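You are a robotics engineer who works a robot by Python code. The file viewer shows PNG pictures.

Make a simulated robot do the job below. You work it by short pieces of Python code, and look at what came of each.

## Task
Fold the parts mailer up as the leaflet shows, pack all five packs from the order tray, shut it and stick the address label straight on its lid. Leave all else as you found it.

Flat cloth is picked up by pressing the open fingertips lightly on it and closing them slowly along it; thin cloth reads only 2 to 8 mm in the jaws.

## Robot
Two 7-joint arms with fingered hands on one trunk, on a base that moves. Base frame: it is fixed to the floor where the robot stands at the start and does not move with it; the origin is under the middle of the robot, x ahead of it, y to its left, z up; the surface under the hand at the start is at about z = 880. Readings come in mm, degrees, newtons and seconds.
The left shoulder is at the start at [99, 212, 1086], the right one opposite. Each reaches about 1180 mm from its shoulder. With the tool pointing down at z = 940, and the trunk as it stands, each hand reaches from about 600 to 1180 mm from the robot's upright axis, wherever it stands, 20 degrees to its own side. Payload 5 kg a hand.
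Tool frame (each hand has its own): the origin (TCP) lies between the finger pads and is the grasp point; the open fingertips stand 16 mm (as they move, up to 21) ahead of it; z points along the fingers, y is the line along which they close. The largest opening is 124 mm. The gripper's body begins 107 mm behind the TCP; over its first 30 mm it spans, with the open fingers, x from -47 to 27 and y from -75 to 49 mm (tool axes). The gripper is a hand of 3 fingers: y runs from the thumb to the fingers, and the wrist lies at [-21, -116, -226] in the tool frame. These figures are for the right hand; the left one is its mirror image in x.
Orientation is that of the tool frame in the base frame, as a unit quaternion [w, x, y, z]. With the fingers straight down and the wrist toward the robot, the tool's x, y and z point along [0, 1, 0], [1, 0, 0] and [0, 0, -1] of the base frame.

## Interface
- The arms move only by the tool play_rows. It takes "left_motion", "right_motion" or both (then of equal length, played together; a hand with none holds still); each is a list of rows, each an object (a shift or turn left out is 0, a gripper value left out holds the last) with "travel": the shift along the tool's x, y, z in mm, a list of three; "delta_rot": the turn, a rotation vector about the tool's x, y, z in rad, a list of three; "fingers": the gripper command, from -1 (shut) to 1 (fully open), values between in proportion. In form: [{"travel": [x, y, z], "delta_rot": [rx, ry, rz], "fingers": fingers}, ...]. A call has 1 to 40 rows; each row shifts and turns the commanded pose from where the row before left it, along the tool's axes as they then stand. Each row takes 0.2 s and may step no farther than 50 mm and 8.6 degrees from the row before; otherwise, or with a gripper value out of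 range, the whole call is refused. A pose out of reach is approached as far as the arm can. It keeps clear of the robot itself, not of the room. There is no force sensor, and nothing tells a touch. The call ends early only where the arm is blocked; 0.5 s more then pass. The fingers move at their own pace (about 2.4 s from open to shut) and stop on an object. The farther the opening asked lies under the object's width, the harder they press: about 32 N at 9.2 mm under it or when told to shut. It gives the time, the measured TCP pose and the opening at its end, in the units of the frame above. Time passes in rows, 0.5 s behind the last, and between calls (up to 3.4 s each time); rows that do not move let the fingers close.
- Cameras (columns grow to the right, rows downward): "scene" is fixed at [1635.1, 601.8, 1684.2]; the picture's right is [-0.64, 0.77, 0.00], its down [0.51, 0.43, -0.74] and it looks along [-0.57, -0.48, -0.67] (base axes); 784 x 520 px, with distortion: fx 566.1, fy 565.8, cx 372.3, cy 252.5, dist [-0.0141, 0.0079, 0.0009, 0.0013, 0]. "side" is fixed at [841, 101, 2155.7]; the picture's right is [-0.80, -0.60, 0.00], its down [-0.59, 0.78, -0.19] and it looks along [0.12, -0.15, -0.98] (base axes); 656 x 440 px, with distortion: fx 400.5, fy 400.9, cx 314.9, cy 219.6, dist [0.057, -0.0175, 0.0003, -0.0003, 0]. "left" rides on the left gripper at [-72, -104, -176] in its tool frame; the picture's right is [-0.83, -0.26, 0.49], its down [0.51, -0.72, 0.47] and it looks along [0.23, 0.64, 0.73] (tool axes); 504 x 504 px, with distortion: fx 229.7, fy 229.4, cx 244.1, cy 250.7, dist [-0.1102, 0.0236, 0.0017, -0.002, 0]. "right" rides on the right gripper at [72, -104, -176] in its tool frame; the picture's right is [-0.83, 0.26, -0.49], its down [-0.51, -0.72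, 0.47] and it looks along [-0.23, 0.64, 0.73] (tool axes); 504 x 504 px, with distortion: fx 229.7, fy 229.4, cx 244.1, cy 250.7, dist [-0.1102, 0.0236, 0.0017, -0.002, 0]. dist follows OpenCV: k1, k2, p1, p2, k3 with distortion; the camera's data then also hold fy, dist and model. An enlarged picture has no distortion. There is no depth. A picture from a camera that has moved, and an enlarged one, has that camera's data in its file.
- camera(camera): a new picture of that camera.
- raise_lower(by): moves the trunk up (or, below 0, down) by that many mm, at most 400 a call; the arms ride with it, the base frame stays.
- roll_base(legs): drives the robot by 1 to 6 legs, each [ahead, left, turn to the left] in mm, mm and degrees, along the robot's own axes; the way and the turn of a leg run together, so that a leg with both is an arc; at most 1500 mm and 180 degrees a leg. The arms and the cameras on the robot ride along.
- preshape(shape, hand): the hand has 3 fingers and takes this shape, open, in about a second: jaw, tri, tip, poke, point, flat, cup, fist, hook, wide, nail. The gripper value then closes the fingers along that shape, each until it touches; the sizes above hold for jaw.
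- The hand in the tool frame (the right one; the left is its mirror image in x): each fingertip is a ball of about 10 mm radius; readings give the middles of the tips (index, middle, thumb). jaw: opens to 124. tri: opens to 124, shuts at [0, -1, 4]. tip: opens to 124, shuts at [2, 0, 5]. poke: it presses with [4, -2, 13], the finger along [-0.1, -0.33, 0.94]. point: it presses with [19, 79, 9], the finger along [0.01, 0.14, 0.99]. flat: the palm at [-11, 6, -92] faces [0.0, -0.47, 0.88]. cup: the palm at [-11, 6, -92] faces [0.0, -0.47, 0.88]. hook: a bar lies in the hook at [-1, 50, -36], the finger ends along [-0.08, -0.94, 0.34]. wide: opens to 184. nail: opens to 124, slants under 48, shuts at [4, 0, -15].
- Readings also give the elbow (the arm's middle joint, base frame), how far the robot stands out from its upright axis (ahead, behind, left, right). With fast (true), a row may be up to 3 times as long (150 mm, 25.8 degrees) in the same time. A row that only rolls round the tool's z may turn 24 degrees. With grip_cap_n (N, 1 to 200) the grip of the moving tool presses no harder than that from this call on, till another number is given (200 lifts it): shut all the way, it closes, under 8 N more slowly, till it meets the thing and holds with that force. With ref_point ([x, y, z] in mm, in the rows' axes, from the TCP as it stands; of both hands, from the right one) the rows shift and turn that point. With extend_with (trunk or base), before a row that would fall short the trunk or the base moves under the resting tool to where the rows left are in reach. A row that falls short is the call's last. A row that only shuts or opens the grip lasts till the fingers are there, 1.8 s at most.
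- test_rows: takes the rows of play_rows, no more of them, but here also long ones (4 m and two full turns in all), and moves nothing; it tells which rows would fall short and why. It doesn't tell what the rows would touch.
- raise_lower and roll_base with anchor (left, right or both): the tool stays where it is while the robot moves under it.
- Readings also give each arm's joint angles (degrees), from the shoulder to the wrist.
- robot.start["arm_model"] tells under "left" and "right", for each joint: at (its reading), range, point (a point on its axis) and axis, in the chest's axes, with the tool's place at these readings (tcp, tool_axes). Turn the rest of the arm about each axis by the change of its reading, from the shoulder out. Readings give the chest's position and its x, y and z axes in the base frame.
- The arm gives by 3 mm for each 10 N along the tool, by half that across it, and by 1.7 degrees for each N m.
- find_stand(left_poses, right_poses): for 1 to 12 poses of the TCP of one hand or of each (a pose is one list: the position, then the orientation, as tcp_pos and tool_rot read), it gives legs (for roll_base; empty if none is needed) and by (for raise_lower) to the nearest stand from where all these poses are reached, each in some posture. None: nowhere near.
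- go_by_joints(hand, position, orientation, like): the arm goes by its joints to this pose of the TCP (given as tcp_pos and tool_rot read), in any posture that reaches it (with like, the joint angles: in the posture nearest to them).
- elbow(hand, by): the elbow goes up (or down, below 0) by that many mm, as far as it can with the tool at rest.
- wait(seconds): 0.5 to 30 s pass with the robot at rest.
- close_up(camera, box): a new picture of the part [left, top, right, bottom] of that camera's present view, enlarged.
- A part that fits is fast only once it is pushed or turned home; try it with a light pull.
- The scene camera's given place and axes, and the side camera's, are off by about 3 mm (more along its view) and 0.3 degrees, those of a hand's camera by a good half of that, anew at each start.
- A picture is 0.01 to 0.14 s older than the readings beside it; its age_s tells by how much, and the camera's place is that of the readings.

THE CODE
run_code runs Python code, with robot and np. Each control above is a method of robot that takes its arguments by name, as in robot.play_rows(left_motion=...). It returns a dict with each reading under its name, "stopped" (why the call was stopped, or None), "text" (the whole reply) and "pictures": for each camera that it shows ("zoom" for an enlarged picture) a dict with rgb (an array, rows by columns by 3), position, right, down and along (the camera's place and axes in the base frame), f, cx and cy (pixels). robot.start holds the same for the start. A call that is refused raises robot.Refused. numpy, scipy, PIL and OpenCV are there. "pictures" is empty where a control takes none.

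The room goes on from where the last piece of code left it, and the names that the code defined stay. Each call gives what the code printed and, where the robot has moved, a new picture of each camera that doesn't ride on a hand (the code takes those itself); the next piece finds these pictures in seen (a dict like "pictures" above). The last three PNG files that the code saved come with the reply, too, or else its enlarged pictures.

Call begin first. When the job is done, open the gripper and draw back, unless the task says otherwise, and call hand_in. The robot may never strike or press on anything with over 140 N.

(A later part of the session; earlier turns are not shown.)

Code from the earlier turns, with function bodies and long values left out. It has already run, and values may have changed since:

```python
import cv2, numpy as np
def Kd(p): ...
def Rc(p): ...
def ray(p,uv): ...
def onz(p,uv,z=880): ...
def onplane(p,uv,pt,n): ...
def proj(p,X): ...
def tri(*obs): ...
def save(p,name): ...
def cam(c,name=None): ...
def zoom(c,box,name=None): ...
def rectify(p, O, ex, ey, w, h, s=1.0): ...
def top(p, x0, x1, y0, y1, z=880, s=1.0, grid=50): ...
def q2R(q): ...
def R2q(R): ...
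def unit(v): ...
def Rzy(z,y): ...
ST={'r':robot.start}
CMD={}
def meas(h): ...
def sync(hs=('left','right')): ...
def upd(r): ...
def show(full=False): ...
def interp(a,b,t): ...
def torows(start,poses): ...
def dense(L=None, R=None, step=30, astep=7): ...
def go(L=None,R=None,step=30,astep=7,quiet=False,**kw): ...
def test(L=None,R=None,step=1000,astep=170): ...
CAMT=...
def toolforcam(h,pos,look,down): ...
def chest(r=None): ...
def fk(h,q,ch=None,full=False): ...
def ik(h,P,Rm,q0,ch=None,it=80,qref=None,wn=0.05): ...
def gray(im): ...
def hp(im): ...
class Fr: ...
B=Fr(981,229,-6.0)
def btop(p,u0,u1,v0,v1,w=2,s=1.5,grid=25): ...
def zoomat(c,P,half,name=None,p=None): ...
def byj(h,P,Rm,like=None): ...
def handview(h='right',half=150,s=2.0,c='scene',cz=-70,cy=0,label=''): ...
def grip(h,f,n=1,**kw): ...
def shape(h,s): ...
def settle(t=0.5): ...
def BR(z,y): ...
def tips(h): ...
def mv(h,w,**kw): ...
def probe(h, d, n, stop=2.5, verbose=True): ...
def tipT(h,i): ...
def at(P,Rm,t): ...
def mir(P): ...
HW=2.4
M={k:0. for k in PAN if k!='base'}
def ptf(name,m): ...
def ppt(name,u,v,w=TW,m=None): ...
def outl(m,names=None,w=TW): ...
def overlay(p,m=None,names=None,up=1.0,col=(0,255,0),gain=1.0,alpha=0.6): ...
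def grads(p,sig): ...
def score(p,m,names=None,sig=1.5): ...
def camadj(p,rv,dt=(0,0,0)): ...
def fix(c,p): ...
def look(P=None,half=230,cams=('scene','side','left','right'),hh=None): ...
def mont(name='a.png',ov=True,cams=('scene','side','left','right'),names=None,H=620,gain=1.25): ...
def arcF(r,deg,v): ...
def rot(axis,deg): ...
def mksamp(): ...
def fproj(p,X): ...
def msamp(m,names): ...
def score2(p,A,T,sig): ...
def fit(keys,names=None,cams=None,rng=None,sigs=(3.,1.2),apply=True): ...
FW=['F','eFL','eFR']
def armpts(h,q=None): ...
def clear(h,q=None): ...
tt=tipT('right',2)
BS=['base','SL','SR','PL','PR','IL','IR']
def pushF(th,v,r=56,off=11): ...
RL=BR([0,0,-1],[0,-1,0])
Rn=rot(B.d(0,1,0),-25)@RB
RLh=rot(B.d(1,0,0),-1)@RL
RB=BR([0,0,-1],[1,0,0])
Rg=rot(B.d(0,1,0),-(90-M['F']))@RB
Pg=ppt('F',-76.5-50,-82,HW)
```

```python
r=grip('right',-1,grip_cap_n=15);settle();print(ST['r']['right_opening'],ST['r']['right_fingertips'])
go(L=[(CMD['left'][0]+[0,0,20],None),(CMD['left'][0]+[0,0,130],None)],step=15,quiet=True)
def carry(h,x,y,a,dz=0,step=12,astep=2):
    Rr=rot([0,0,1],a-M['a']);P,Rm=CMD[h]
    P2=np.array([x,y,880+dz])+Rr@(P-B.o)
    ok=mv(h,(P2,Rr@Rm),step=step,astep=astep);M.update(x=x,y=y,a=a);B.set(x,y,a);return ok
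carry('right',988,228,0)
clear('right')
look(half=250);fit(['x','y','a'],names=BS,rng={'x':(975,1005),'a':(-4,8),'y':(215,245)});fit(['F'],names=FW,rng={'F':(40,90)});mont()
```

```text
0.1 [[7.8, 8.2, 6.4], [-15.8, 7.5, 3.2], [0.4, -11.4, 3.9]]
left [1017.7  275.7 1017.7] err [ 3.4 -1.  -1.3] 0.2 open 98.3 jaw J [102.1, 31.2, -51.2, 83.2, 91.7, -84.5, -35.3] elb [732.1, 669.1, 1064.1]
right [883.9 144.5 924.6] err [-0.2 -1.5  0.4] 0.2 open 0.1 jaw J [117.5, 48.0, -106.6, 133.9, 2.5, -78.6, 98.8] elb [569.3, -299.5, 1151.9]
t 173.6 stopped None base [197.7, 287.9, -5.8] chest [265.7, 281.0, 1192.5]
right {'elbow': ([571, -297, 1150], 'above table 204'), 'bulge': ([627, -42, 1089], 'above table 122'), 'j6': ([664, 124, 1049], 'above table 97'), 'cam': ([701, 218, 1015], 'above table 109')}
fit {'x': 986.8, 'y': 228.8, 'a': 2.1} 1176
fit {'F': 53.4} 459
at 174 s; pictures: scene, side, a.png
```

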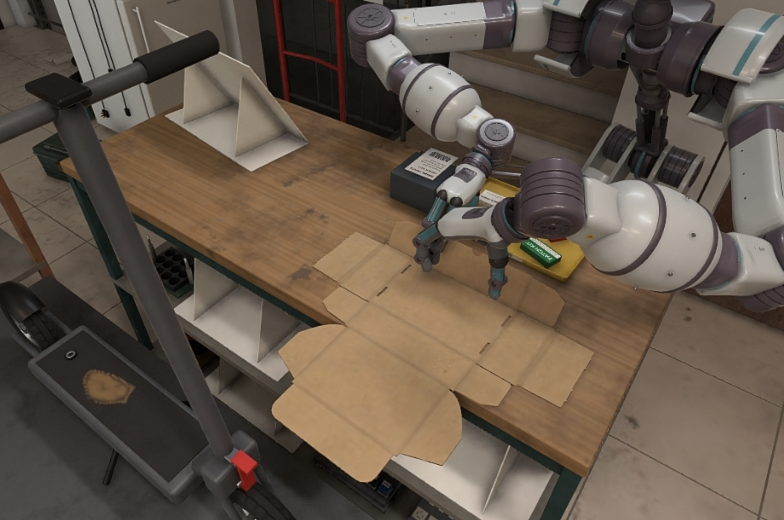

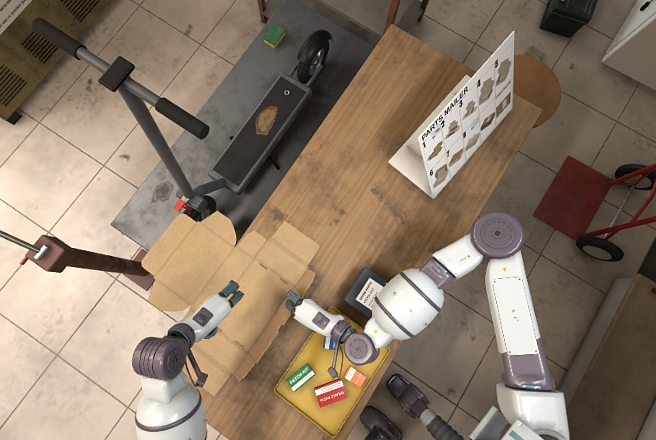

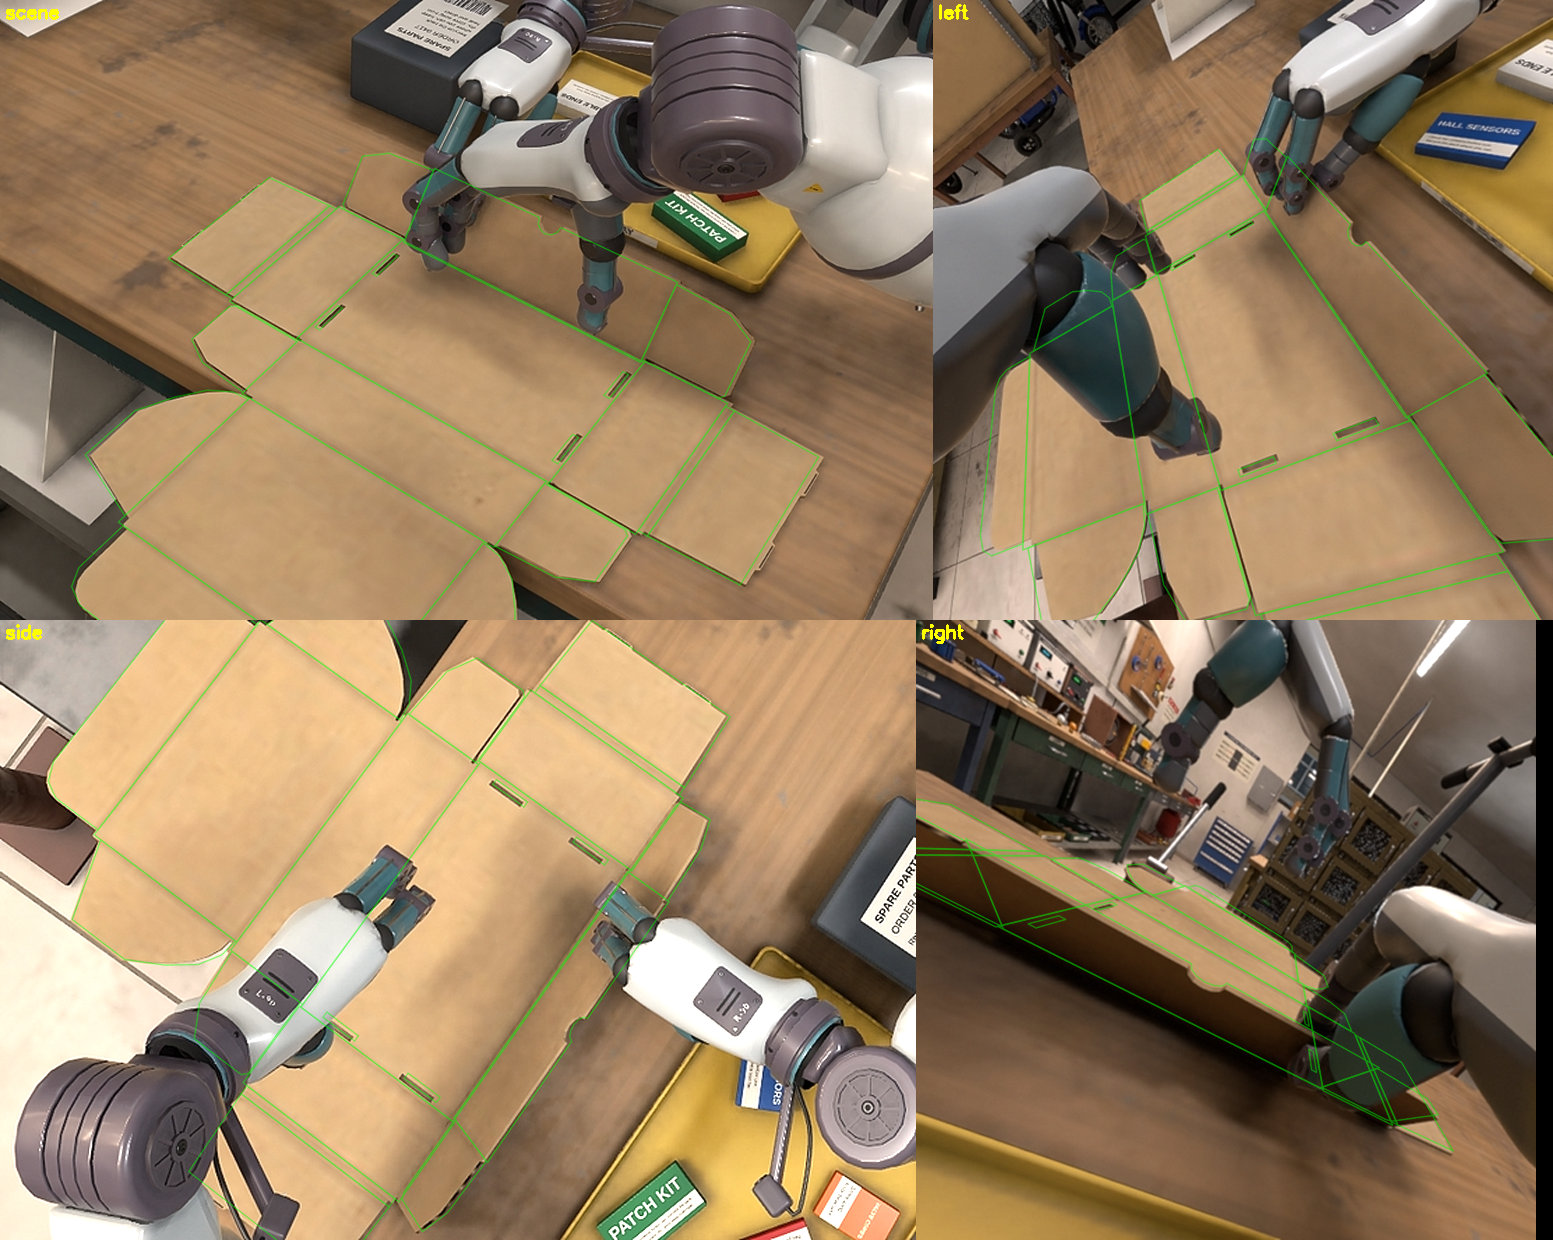

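```python
grip('right',-0.2,grip_cap_n=200)
P,Rm=CMD['right'];go(R=[(P-Rm[:,2]*45+[0,0,15],None)],step=15,quiet=True)
RB=BR([0,0,-1],[1,0,0]);RL=BR([0,0,-1],[0,-1,0]);RLh=rot(B.d(1,0,0),-0.5)@RL
Rg=rot(B.d(0,1,0),-33)@RB
go(R=[(B.w(-165,35,100),Rg,-1),(None,None,-1)],L=[(B.w(30,38,70),RLh),None],quiet=True);settle()
print(ST['r']['right_fingertips']);tj=(tipT('right',0)+tipT('right',1))/2
go(L=[(B.w(30,38,24),RLh)],quiet=True);go(L=[(B.w(30,38,8),RLh)],step=4,quiet=True)
go(R=[at(B.w(-150,35,40),Rg,tj)],step=12,quiet=True);clear('right')
go(R=[at(pushF(th,35,57,13),Rg,tj) for th in range(52,101,6)],step=6)
M.update(F=95)
look(half=220);fit(['x','y','a'],names=BS);fit(['F'],names=FW,rng={'F':(60,130)});mont('a.png');print(B.b(tips('right')))
```

```text
[[7.4, 5.5, 5.5], [-15.0, 5.7, 2.9], [0.7, -7.1, 2.9]]
right {'elbow': ([655, -200, 1133], 'above table 187'), 'bulge': ([627, 62, 1080], 'above table 114'), 'j6': ([609, 232, 1046], 'above table 94'), 'cam': ([643, 328, 1013], 'above table 106')}
left [1018.2  266.4  899.1] err [ 2.8 -1.5 11.1] 0.8 open 102.0 jaw J [94.7, 31.2, -53.9, 82.4, 88.3, -77.5, -40.9] elb [713.2, 669.5, 1008.7]
right [897.7 263.8 943.8] err [-1.4 -0.7  2.5] 0.5 open 0.0 jaw J [119.0, 32.1, -103.9, 128.5, 8.5, -86.5, 100.1] elb [662.9, -196.9, 1154.7]
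t 188.5 stopped None base [197.7, 287.9, -5.8] chest [263.3, 280.1, 1190.6]
fit {'x': 987.1, 'y': 232.9, 'a': 2.0} 933
fit {'F': 98.4} 469
[[-81.3  44.2  62.6]
 [-84.7  19.9  63.7]
 [-90.7  32.6  59.5]]
at 189 s; pictures: scene, side, a.png
```

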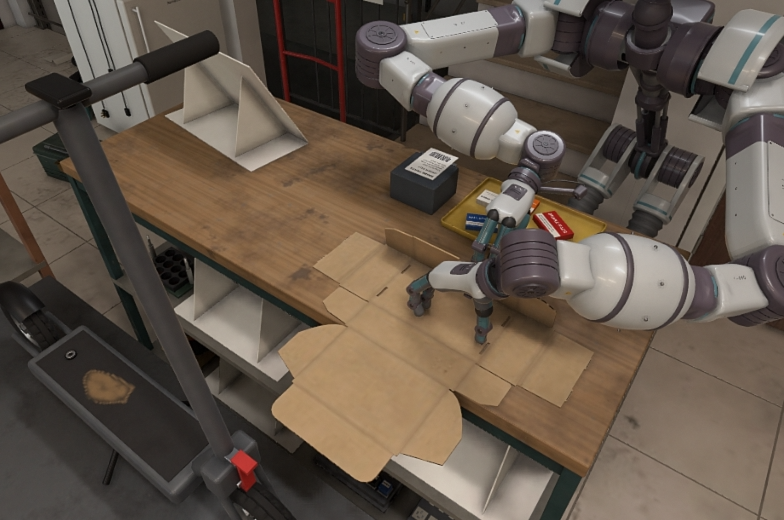

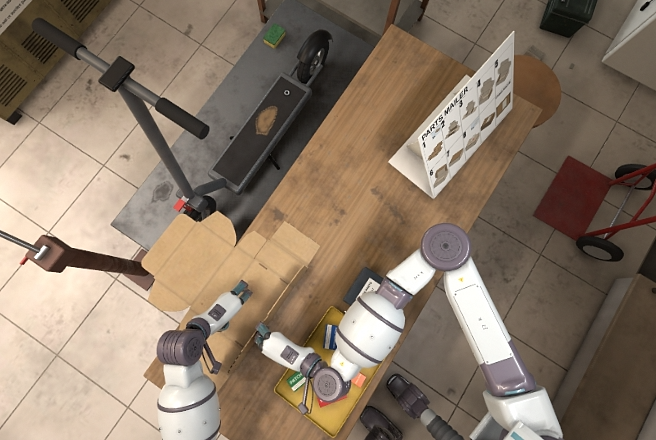

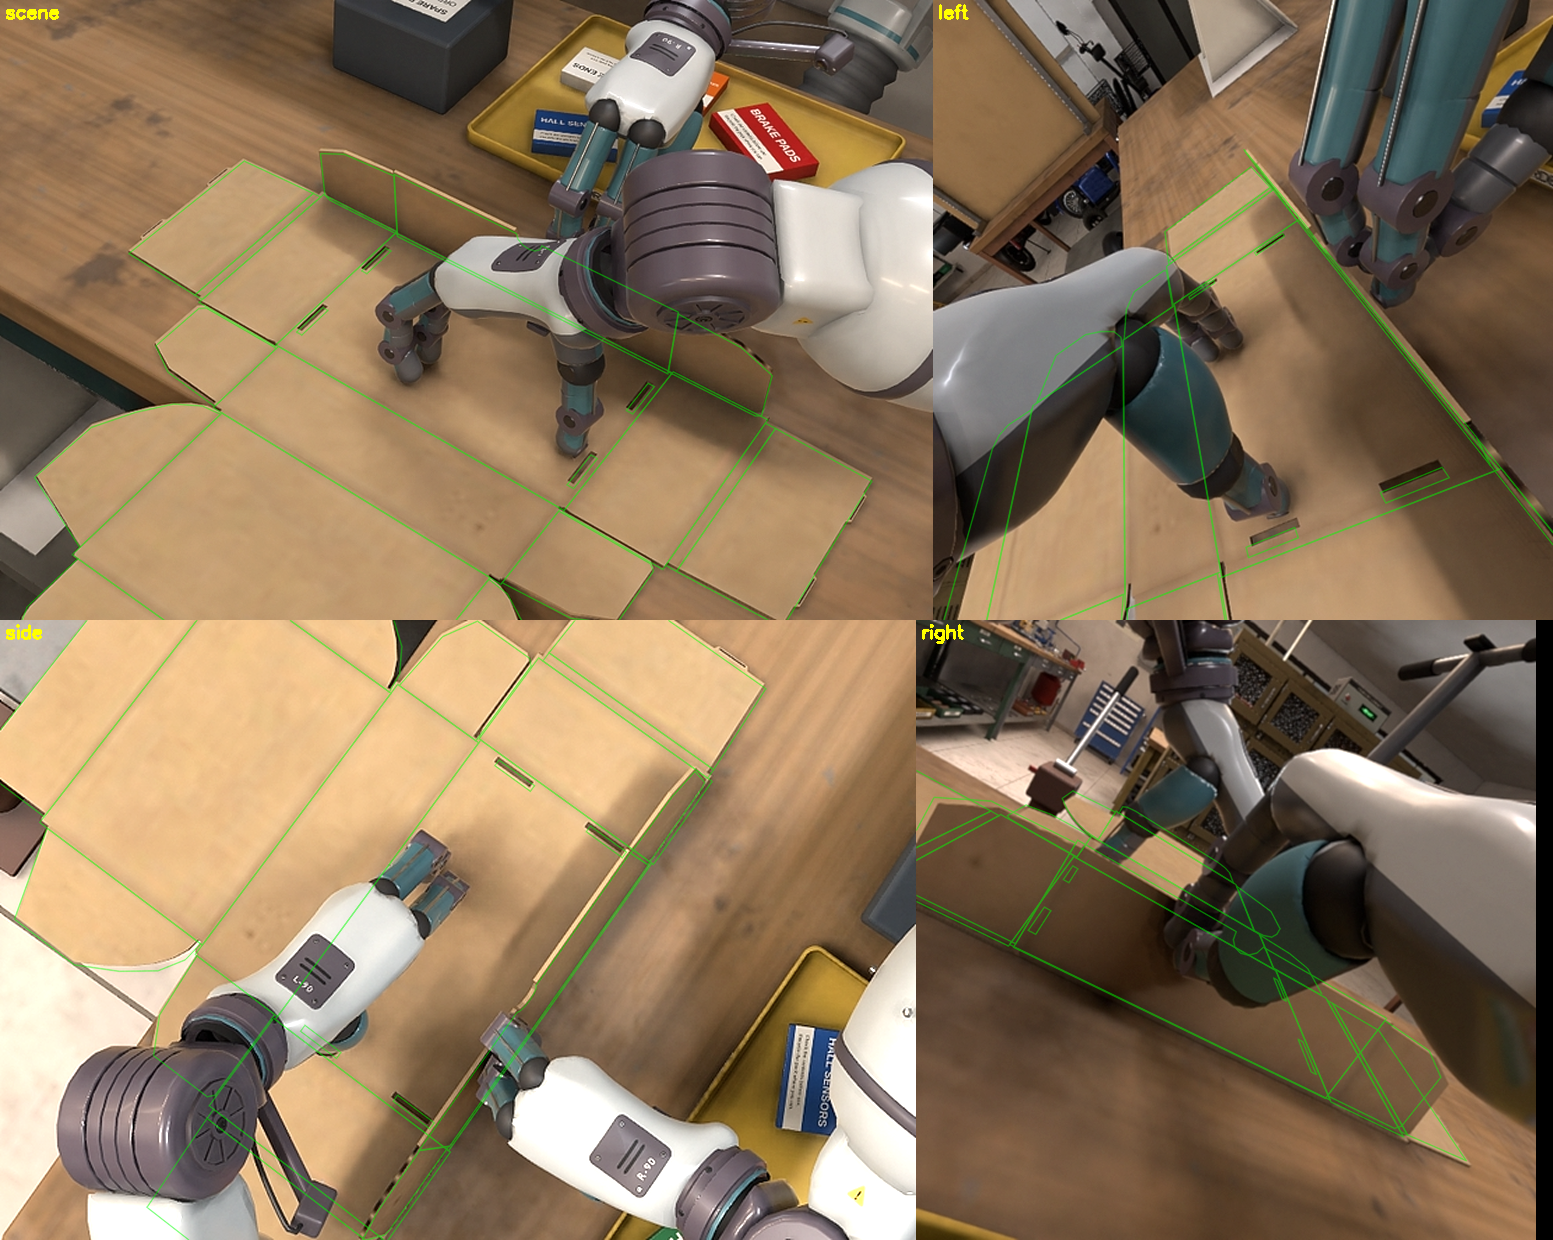

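```python
M['y']=229.5;B.set(M['x'],M['y'],M['a'])
go(R=[at(pushF(th,35,56,13),Rg,tj) for th in range(106,133,6)],step=6,quiet=True)
M.update(F=128)
look(half=220);fit(['x','y','a'],names=BS,sigs=(1.5,));fit(['F'],names=FW,rng={'F':(100,145)});mont('a.png');print(B.b(tips('right')))
go(R=[at(pushF(th,35,56,13),Rg,tj) for th in (115,100,85,68)],step=8,quiet=True);settle(2)
look(half=220);fit(['x','y','a'],names=BS,sigs=(1.5,));fit(['F'],names=FW,rng={'F':(60,125)});mont('b.png')
```

```text
fit {'x': 986.5, 'y': 229.1, 'a': 1.9} 886
fit {'F': 126.2} 393
[[-53.1  50.2  56.6]
 [-56.3  26.1  57.2]
 [-62.4  38.8  53.1]]
fit {'x': 987.7, 'y': 229.1, 'a': 1.6} 978
fit {'F': 81.0} 475
at 195 s; pictures: scene, side, a.png, b.png
```

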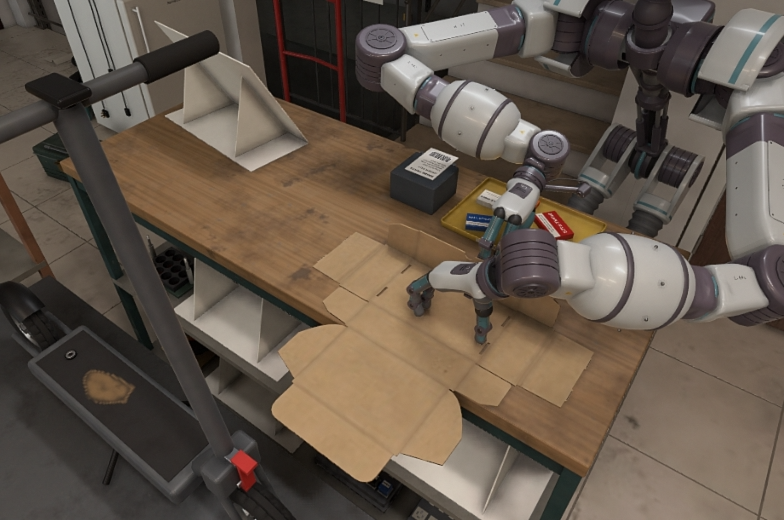

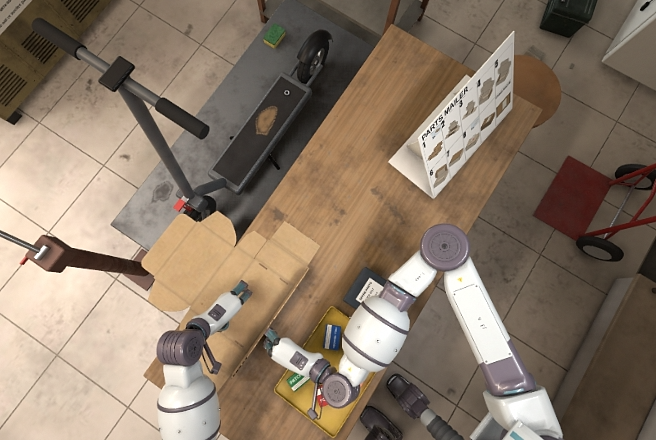

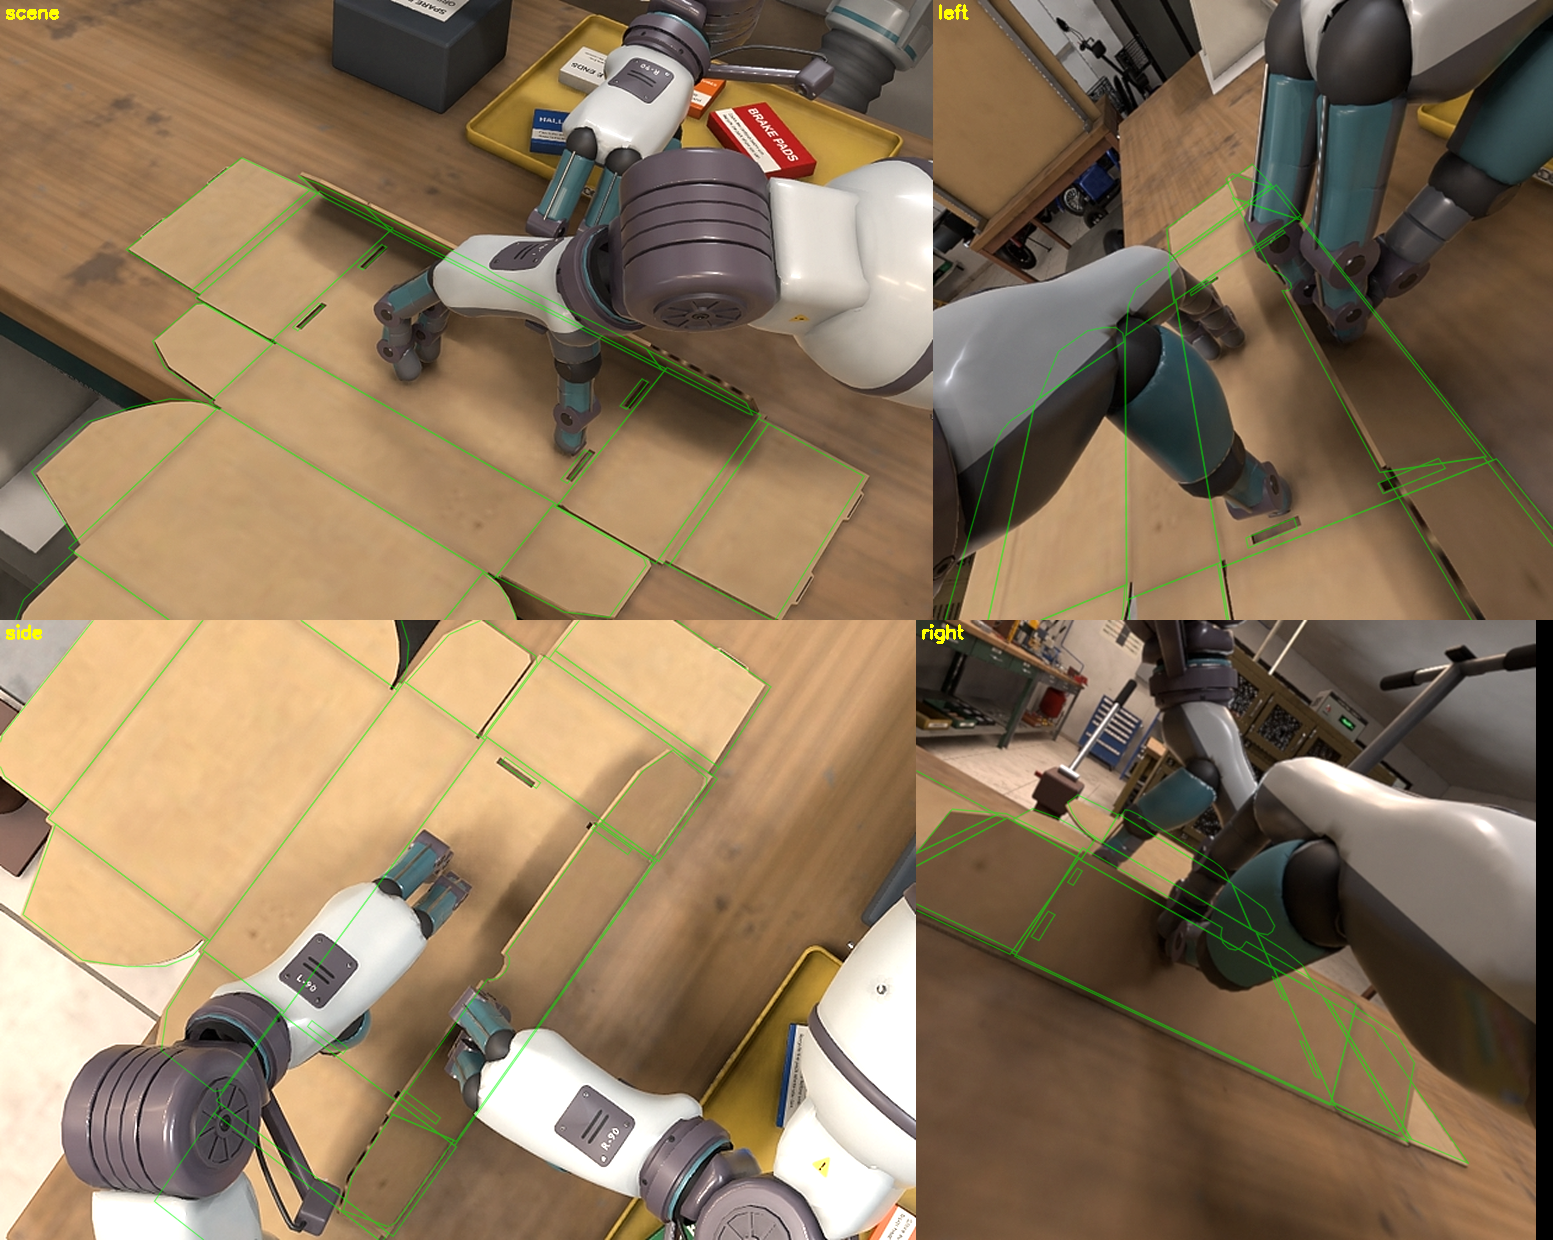

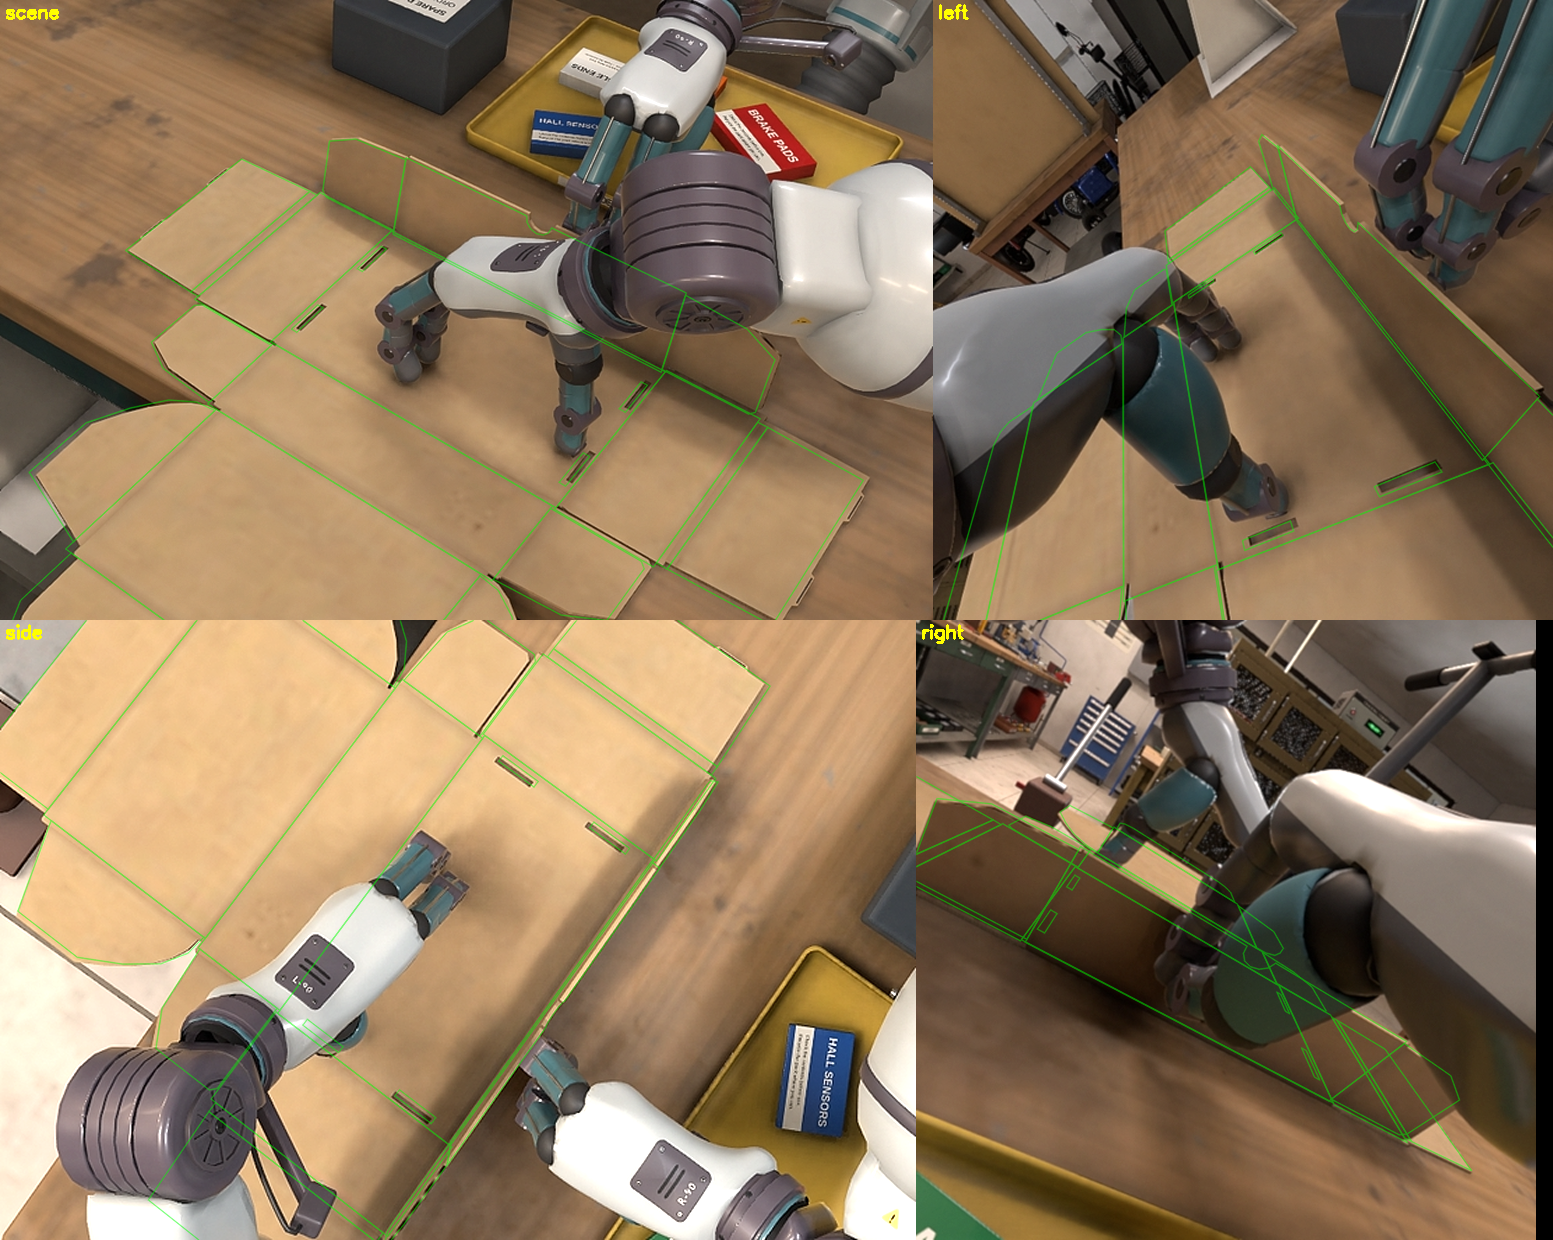

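```python
go(R=[at(pushF(th,35,56,13),Rg,tj) for th in (80,92,104,116,126,134,141,147)],step=7,quiet=True)
M.update(F=140)
look(half=220);fit(['F'],names=FW,rng={'F':(120,155)});print(B.b(tips('right')))
go(R=[at(pushF(th,35,56,13),Rg,tj) for th in (135,120,105,90,75)],step=8,quiet=True);settle(2)
look(half=220);fit(['x','y','a'],names=BS,sigs=(1.5,));fit(['F'],names=FW,rng={'F':(60,125)});mont('b.png')
```

```text
fit {'F': 139.4} 353
[[-41.6  47.3  48.8]
 [-43.6  24.9  50.4]
 [-49.5  37.8  45.9]]
fit {'x': 987.3, 'y': 228.9, 'a': 1.7} 954
fit {'F': 94.4} 450
at 204 s; pictures: scene, side, b.png
```

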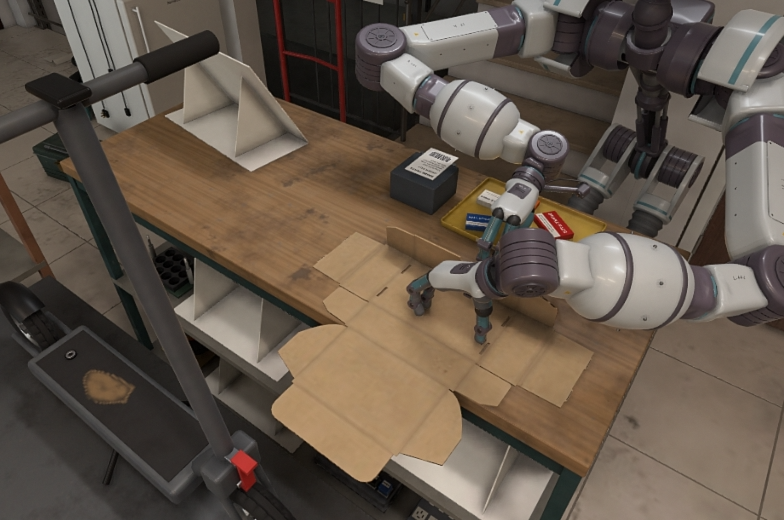

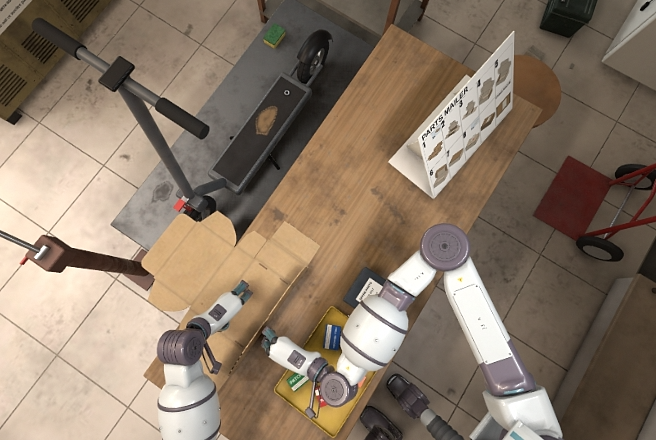

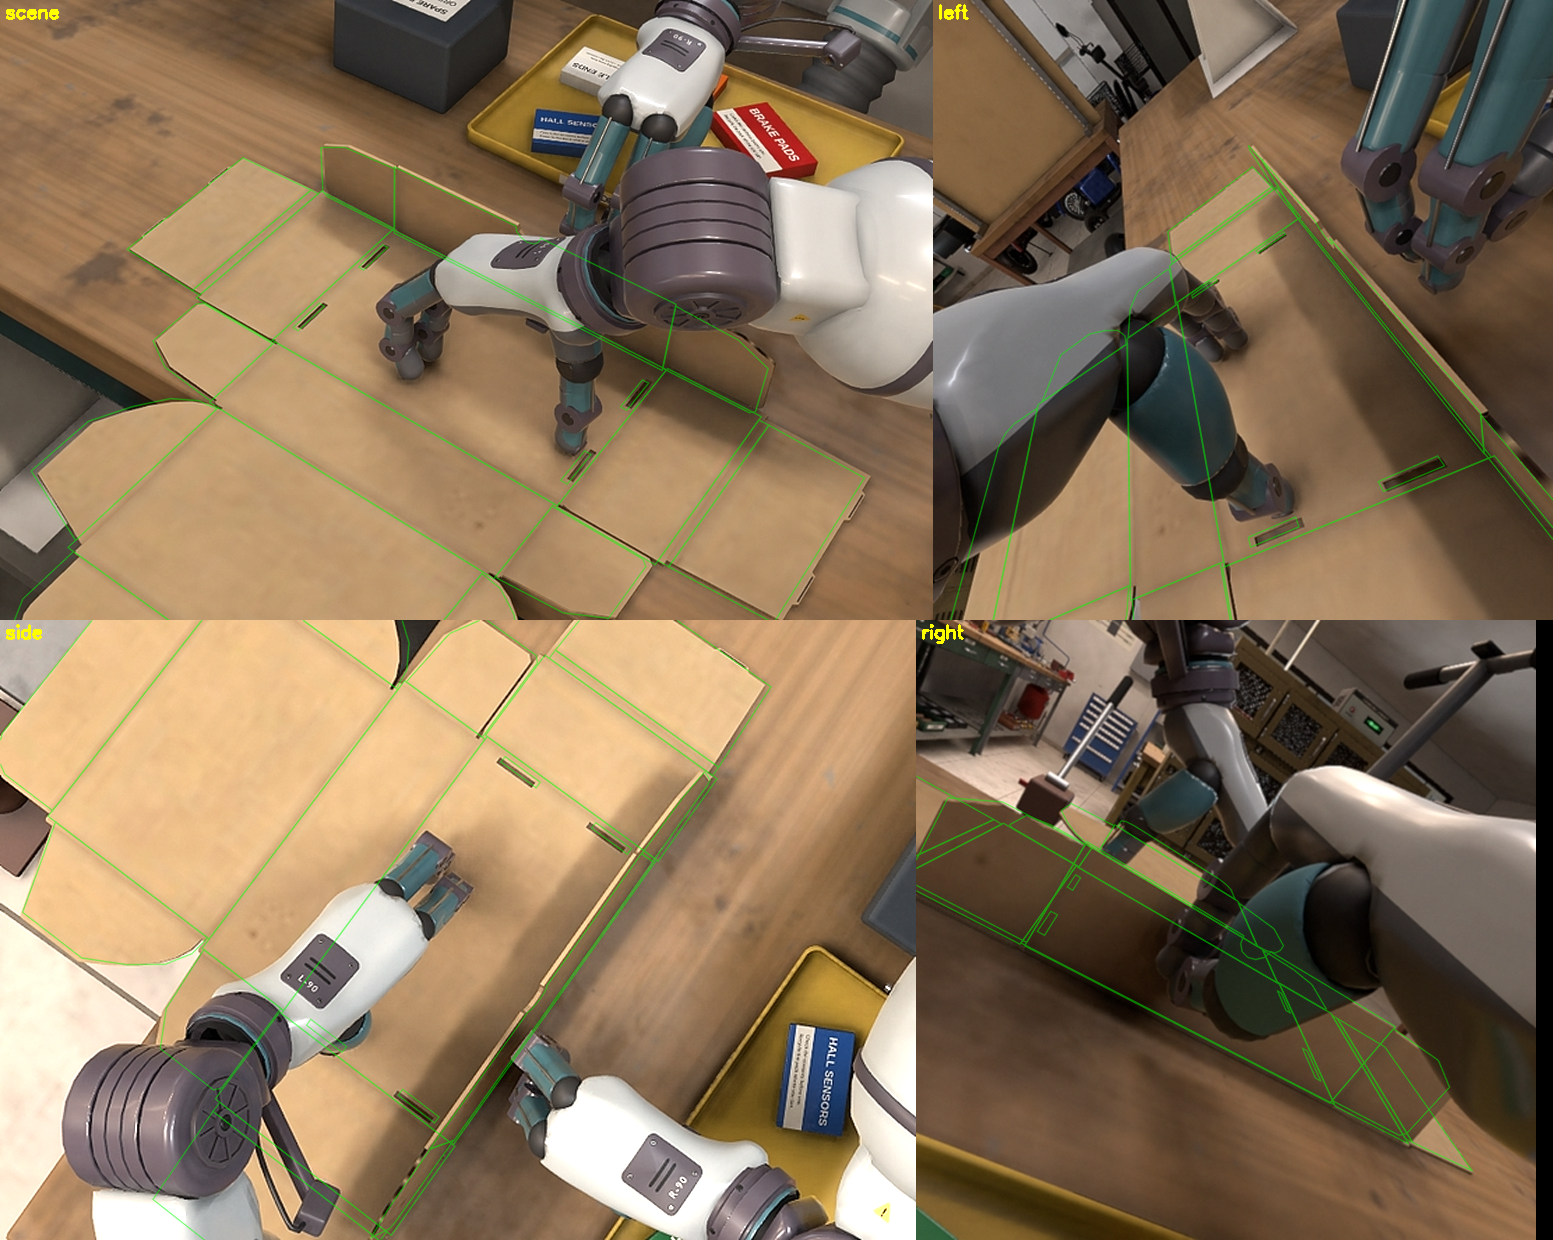

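```python
go(L=[(CMD['left'][0]+[0,0,20],None),(B.w(40,90,150),None)],R=[(CMD['right'][0]+B.d(-10,0,20),None),(B.w(-90,-90,170),RB)],step=20,quiet=True)
def base_to(x,y,a,anchor=None):
    bx,by,ba=ST['r']['robot x, y, heading'];d=rot([0,0,1],-ba)@np.array([x-bx,y-by,0])
    # arc correction: the way runs along the turning axes
    d=rot([0,0,1],-(a-ba)/2)@d
    kw={'anchor':anchor} if anchor else {}
    r=upd(robot.roll_base(legs=[[float(d[0]),float(d[1]),float(a-ba)]],**kw));sync();show()
base_to(258,205,1.5,'both')
shape('right','nail');grip('right',-0.28);settle();print(ST['r']['right_fingertips']);tt=tipT('right',2)
yd=unit([0.45,0.89,0]);Rw=BR([0,0,-1],yd);Rw=rot(Rw[:,0],-28)@Rw
print(B.R.T@Rw[:,1]*100)
def aboutK(P,Rm,th,thr=None):
    H=B.w(76.5,0,HW);Rr=rot(B.d(0,-1,0),th);return H+Rr@(P-H), rot(B.d(0,-1,0),th if thr is None else thr)@Rm
q=ST['r']['right_joint angles']
for th in (0,30,60,90):
    P,Rm=aboutK(B.w(208,-150,-13),Rw,th,th*0.6);w=at(P,Rm,tt);q,e,el=ik('right',w[0],w[1],q);print(th,q,round(e,1));clear('right',q)
```

```text
left [1030.1  317.1 1025.9] err [0. 0. 0.] 0.0 open 100.4 jaw J [101.0, 34.5, -49.4, 88.1, 96.8, -89.2, -40.1] elb [726.5, 673.3, 1062.6]
right [ 903.3  134.6 1049.1] err [0. 0. 0.] 0.0 open 0.0 jaw J [135.7, 47.6, -92.8, 129.3, 65.8, -84.3, 83.0] elb [698.7, -324.4, 1267.0]
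t 210.5 stopped None base [264.8, 204.1, 1.4] chest [328.2, 207.5, 1191.4]
[[1.9, 32.2, -14.8], [-12.0, -4.1, -57.5], [3.2, -33.2, -16.0]]
[39.8 78.8 46.9]
0 [ 85.4  27.  -37.4  63.6  96.7 -58.4 -56.8] 0.0
right {'elbow': ([725, -192, 949], 'above table 3'), 'bulge': ([982, -125, 988], 'above table 21'), 'j6': ([1149, -80, 1013], 'above table 62'), 'cam': ([1078, -10, 977], 'above table 70')}
30 [ 78.3  26.8 -25.5  77.9  88.7 -55.1 -62.6] 0.0
right {'elbow': ([695, -197, 910], 'above table -36'), 'bulge': ([938, -127, 999], 'above table 32'), 'j6': ([1097, -82, 1057], 'above table 105'), 'cam': ([1041, -11, 1001], 'above table 94')}
60 [ 69.8  27.5 -17.7  93.3  86.2 -49.7 -70.9] 0.0
right {'elbow': ([650, -208, 867], 'above table -79'), 'bulge': ([875, -133, 992], 'above table 26'), 'j6': ([1021, -84, 1074], 'above table 123'), 'cam': ([985, -13, 1004], 'above table 98')}
90 [ 58.5  26.   -9.7 106.9  88.2 -45.2 -86.2] 0.0
right {'elbow': ([585, -202, 813], 'above table -133'), 'bulge': ([798, -132, 959], 'above table -6'), 'j6': ([938, -87, 1055], 'above table 104'), 'cam': ([925, -15, 978], 'above table 71')}
at 214 s; pictures: scene, side
```

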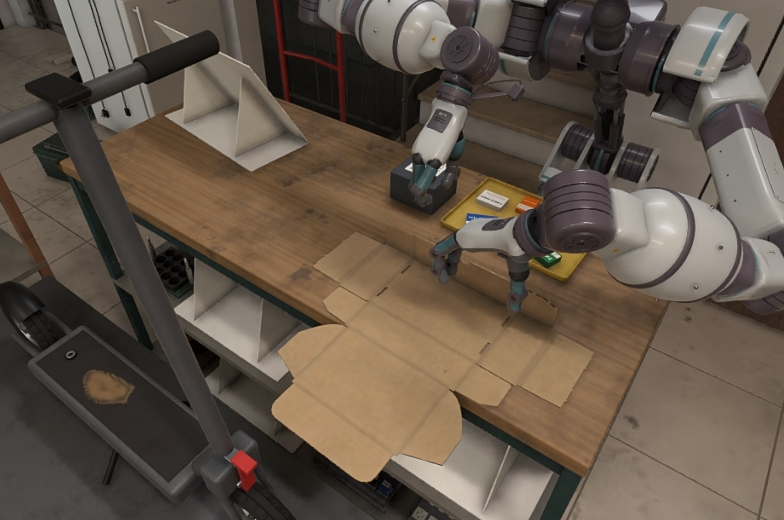

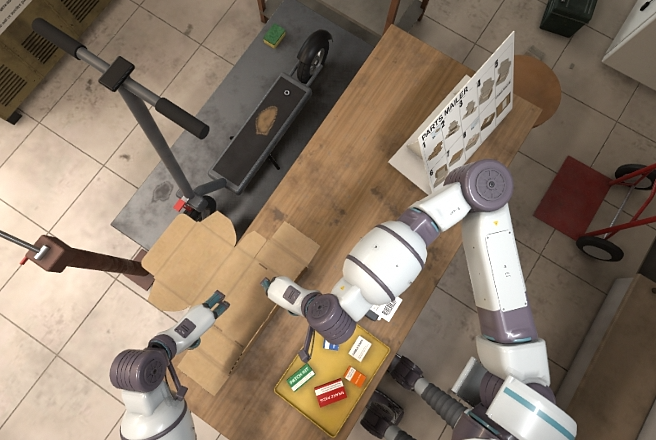

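```python
def spheres(h,q):
    P,Rm,pts,axs=fk(h,q,full=True); sh,el,j6,j7=pts[1],pts[3],pts[5],pts[6];d=unit(el-j6)
    S=[('upper',sh+(el-sh)*t,62) for t in (0.4,0.6,0.8)]+[('elbow',el,62)]
    S+=[('fore',j6+d*s,r) for s,r in ((360,55),(290,55),(220,78),(170,85),(120,75))]+[('j6',j6,68),('wrist',j7+Rm@[0,25,35],48),('cam',P+Rm@CAMT[h][0],22)]
    return S
def dbox(p,lo,hi): return np.linalg.norm(np.maximum(np.maximum(np.array(lo)-p,p-np.array(hi)),0))
def dseg(p,a,b): a=np.array(a,float);b=np.array(b,float);t=np.clip((p-a)@(b-a)/((b-a)@(b-a)),0,1);return np.linalg.norm(p-a-t*(b-a))
def dleaf(p):
    y=np.clip(p[1],-810,-388);q=np.array([p[0],y,p[2]])
    d=min(dseg(q,[718,y,881],[872,y,1147]),dseg(q,[872,y,1147],[920,y,881]))
    return np.hypot(d,p[1]-y)
OBS={'table':lambda p:dbox(p,[545,-830,840],[1200,590,881]),'disp':lambda p:dbox(p,[628,-78,880],[778,52,966]),'tray':lambda p:dbox(p,[560,80,880],[790,390,912]),'leaf':dleaf,
     'scoot':lambda p:min(dseg(p,[1210,-21,1402],[1620,-10,1420]),dseg(p,[1420,-15,1417],[1480,60,500]))-25}
def clr(h,q=None):
    q=ST['r'][h+'_joint angles'] if q is None else q
    o={}
    for n,f in OBS.items():
        d,k=min((f(p)-r,k) for k,p,r in spheres(h,q)); o[n]=(int(d),k)
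    return o
def clear(h,q=None): print(h,{n:v for n,v in clr(h,q).items() if v[0]<150})
def plan(h,W,q=None,show_all=False):
    out=dense(**{('L' if h=='left' else 'R'):W},step=40,astep=8)[h];q=np.array(ST['r'][h+'_joint angles'] if q is None else q,float);worst={};em=0
    for w in out:
        q,e,el=ik(h,w[0],w[1],q,it=12,wn=0.0);em=max(em,e)
        for n,v in clr(h,q).items():
            if n not in worst or v[0]<worst[n][0]: worst[n]=v
    print('plan',h,'err %.1f'%em,'endq',q,'elbow',el,{n:v for n,v in worst.items() if v[0]<150});return q
clear('right');clear('left')
W0=at(B.w(197,-176,60),Rw,tt);W1=at(B.w(197,-176,-15),Rw,tt)
plan('right',[(B.w(100,-150,170),Rw),W0,W1]+[at(*aboutK(B.w(208,-150,-13),Rw,th,th*0.6),tt) for th in (0,30,60,90)])
plan('right',[(B.w(100,-150,170),Rw),W0,W1])
```

```text
right {}
left {'table': (138, 'elbow')}
plan right err 0.0 endq [  76.2   52.3  -46.2  106.9  127.7  -14.5 -105.7] elbow [ 598.1 -360.3  977.4] {'table': (34, 'elbow'), 'disp': (46, 'fore'), 'leaf': (65, 'fore')}
plan right err 0.0 endq [100.7  39.1 -74.1  65.4 131.4 -42.7 -67.2] elbow [ 728.9 -268.9 1052.7] {'table': (39, 'wrist'), 'disp': (107, 'upper'), 'leaf': (71, 'fore')}
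at 214 s; pictures: none, as the robot has not moved
```

```python
def gos(L=None,R=None,step=30,astep=7,chunk=5,minc=40,quiet=False,**kw):
    if isinstance(L,tuple): L=[L]
    if isinstance(R,tuple): R=[R]
    out=dense(L,R,step,astep); n=len(next(iter(out.values())))
    for i in range(0,n,chunk):
        a={h+'_motion':torows(CMD[h],out[h][i:i+chunk]) for h in out}
        r=upd(robot.play_rows(**a,**kw))
        for h in out: CMD[h]=out[h][i:i+chunk][-1][:2]
        if r['stopped'] or 'out of reach' in r['text']:
            print('STOPPED',r['stopped'],[l for l in r['text'].split('\n') if 'reach' in l]); show(); sync(list(out)); return False
        for h in out:
            c=clr(h);bad=[(k,v) for k,v in c.items() if v[0]<minc and v[1] in('elbow','fore','upper')]
            if bad:
                print('raise elbow',h,bad);upd(robot.elbow(hand=h,by=50));c=clr(h)
                if min(v[0] for v in c.values() if v[1] in('elbow','fore','upper'))<15: print('too close',c);show();return False
    if not quiet:
        show()
        for h in out: clear(h)
    return True
RB=BR([0,0,-1],[1,0,0]);RL=BR([0,0,-1],[0,-1,0])
RLk=rot(B.d(0,1,0),-11)@RL
print(B.R.T@RLk[:,2]*100)
gos(L=[(B.w(-10,0,130),RLk),(B.w(-10,0,28),RLk)],quiet=True);print(B.b(tips('left')))
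go(L=[(B.w(-10,0,10),RLk)],step=4,quiet=True);print(B.b(tips('left')))
gos(R=[(B.w(100,-190,170),Rw),W0])
look(B.w(150,-100,20),half=200);mont()
```

```text
[ 19.1  -0.  -98.2]
[[-14.3 -59.5  22.8]
 [  9.1 -59.   27.2]
 [ -6.6  61.6  25.4]]
[[-16.7 -57.6  12.5]
 [  5.8 -58.3  16.5]
 [-10.5  63.2  13.6]]
left [976.4 229.7 898.9] err [-0.9  1.1  8.9] 1.0 open 98.7 jaw J [89.5, 35.2, -55.1, 105.1, 79.2, -72.5, -34.7] elb [688.6, 678.4, 984.6]
right [1203.8   93.5  939. ] err [-4.1  2.7 -2.5] 0.2 open 44.7 nail J [105.7, 40.9, -74.5, 69.3, 128.9, -43.9, -59.7] elb [731.9, -281.9, 1087.4]
t 224.6 stopped None base [264.9, 204.1, 1.4] chest [327.5, 206.9, 1191.2]
right {'table': (113, 'wrist'), 'disp': (129, 'upper'), 'leaf': (79, 'elbow')}
at 225 s; pictures: scene, side, a.png
```

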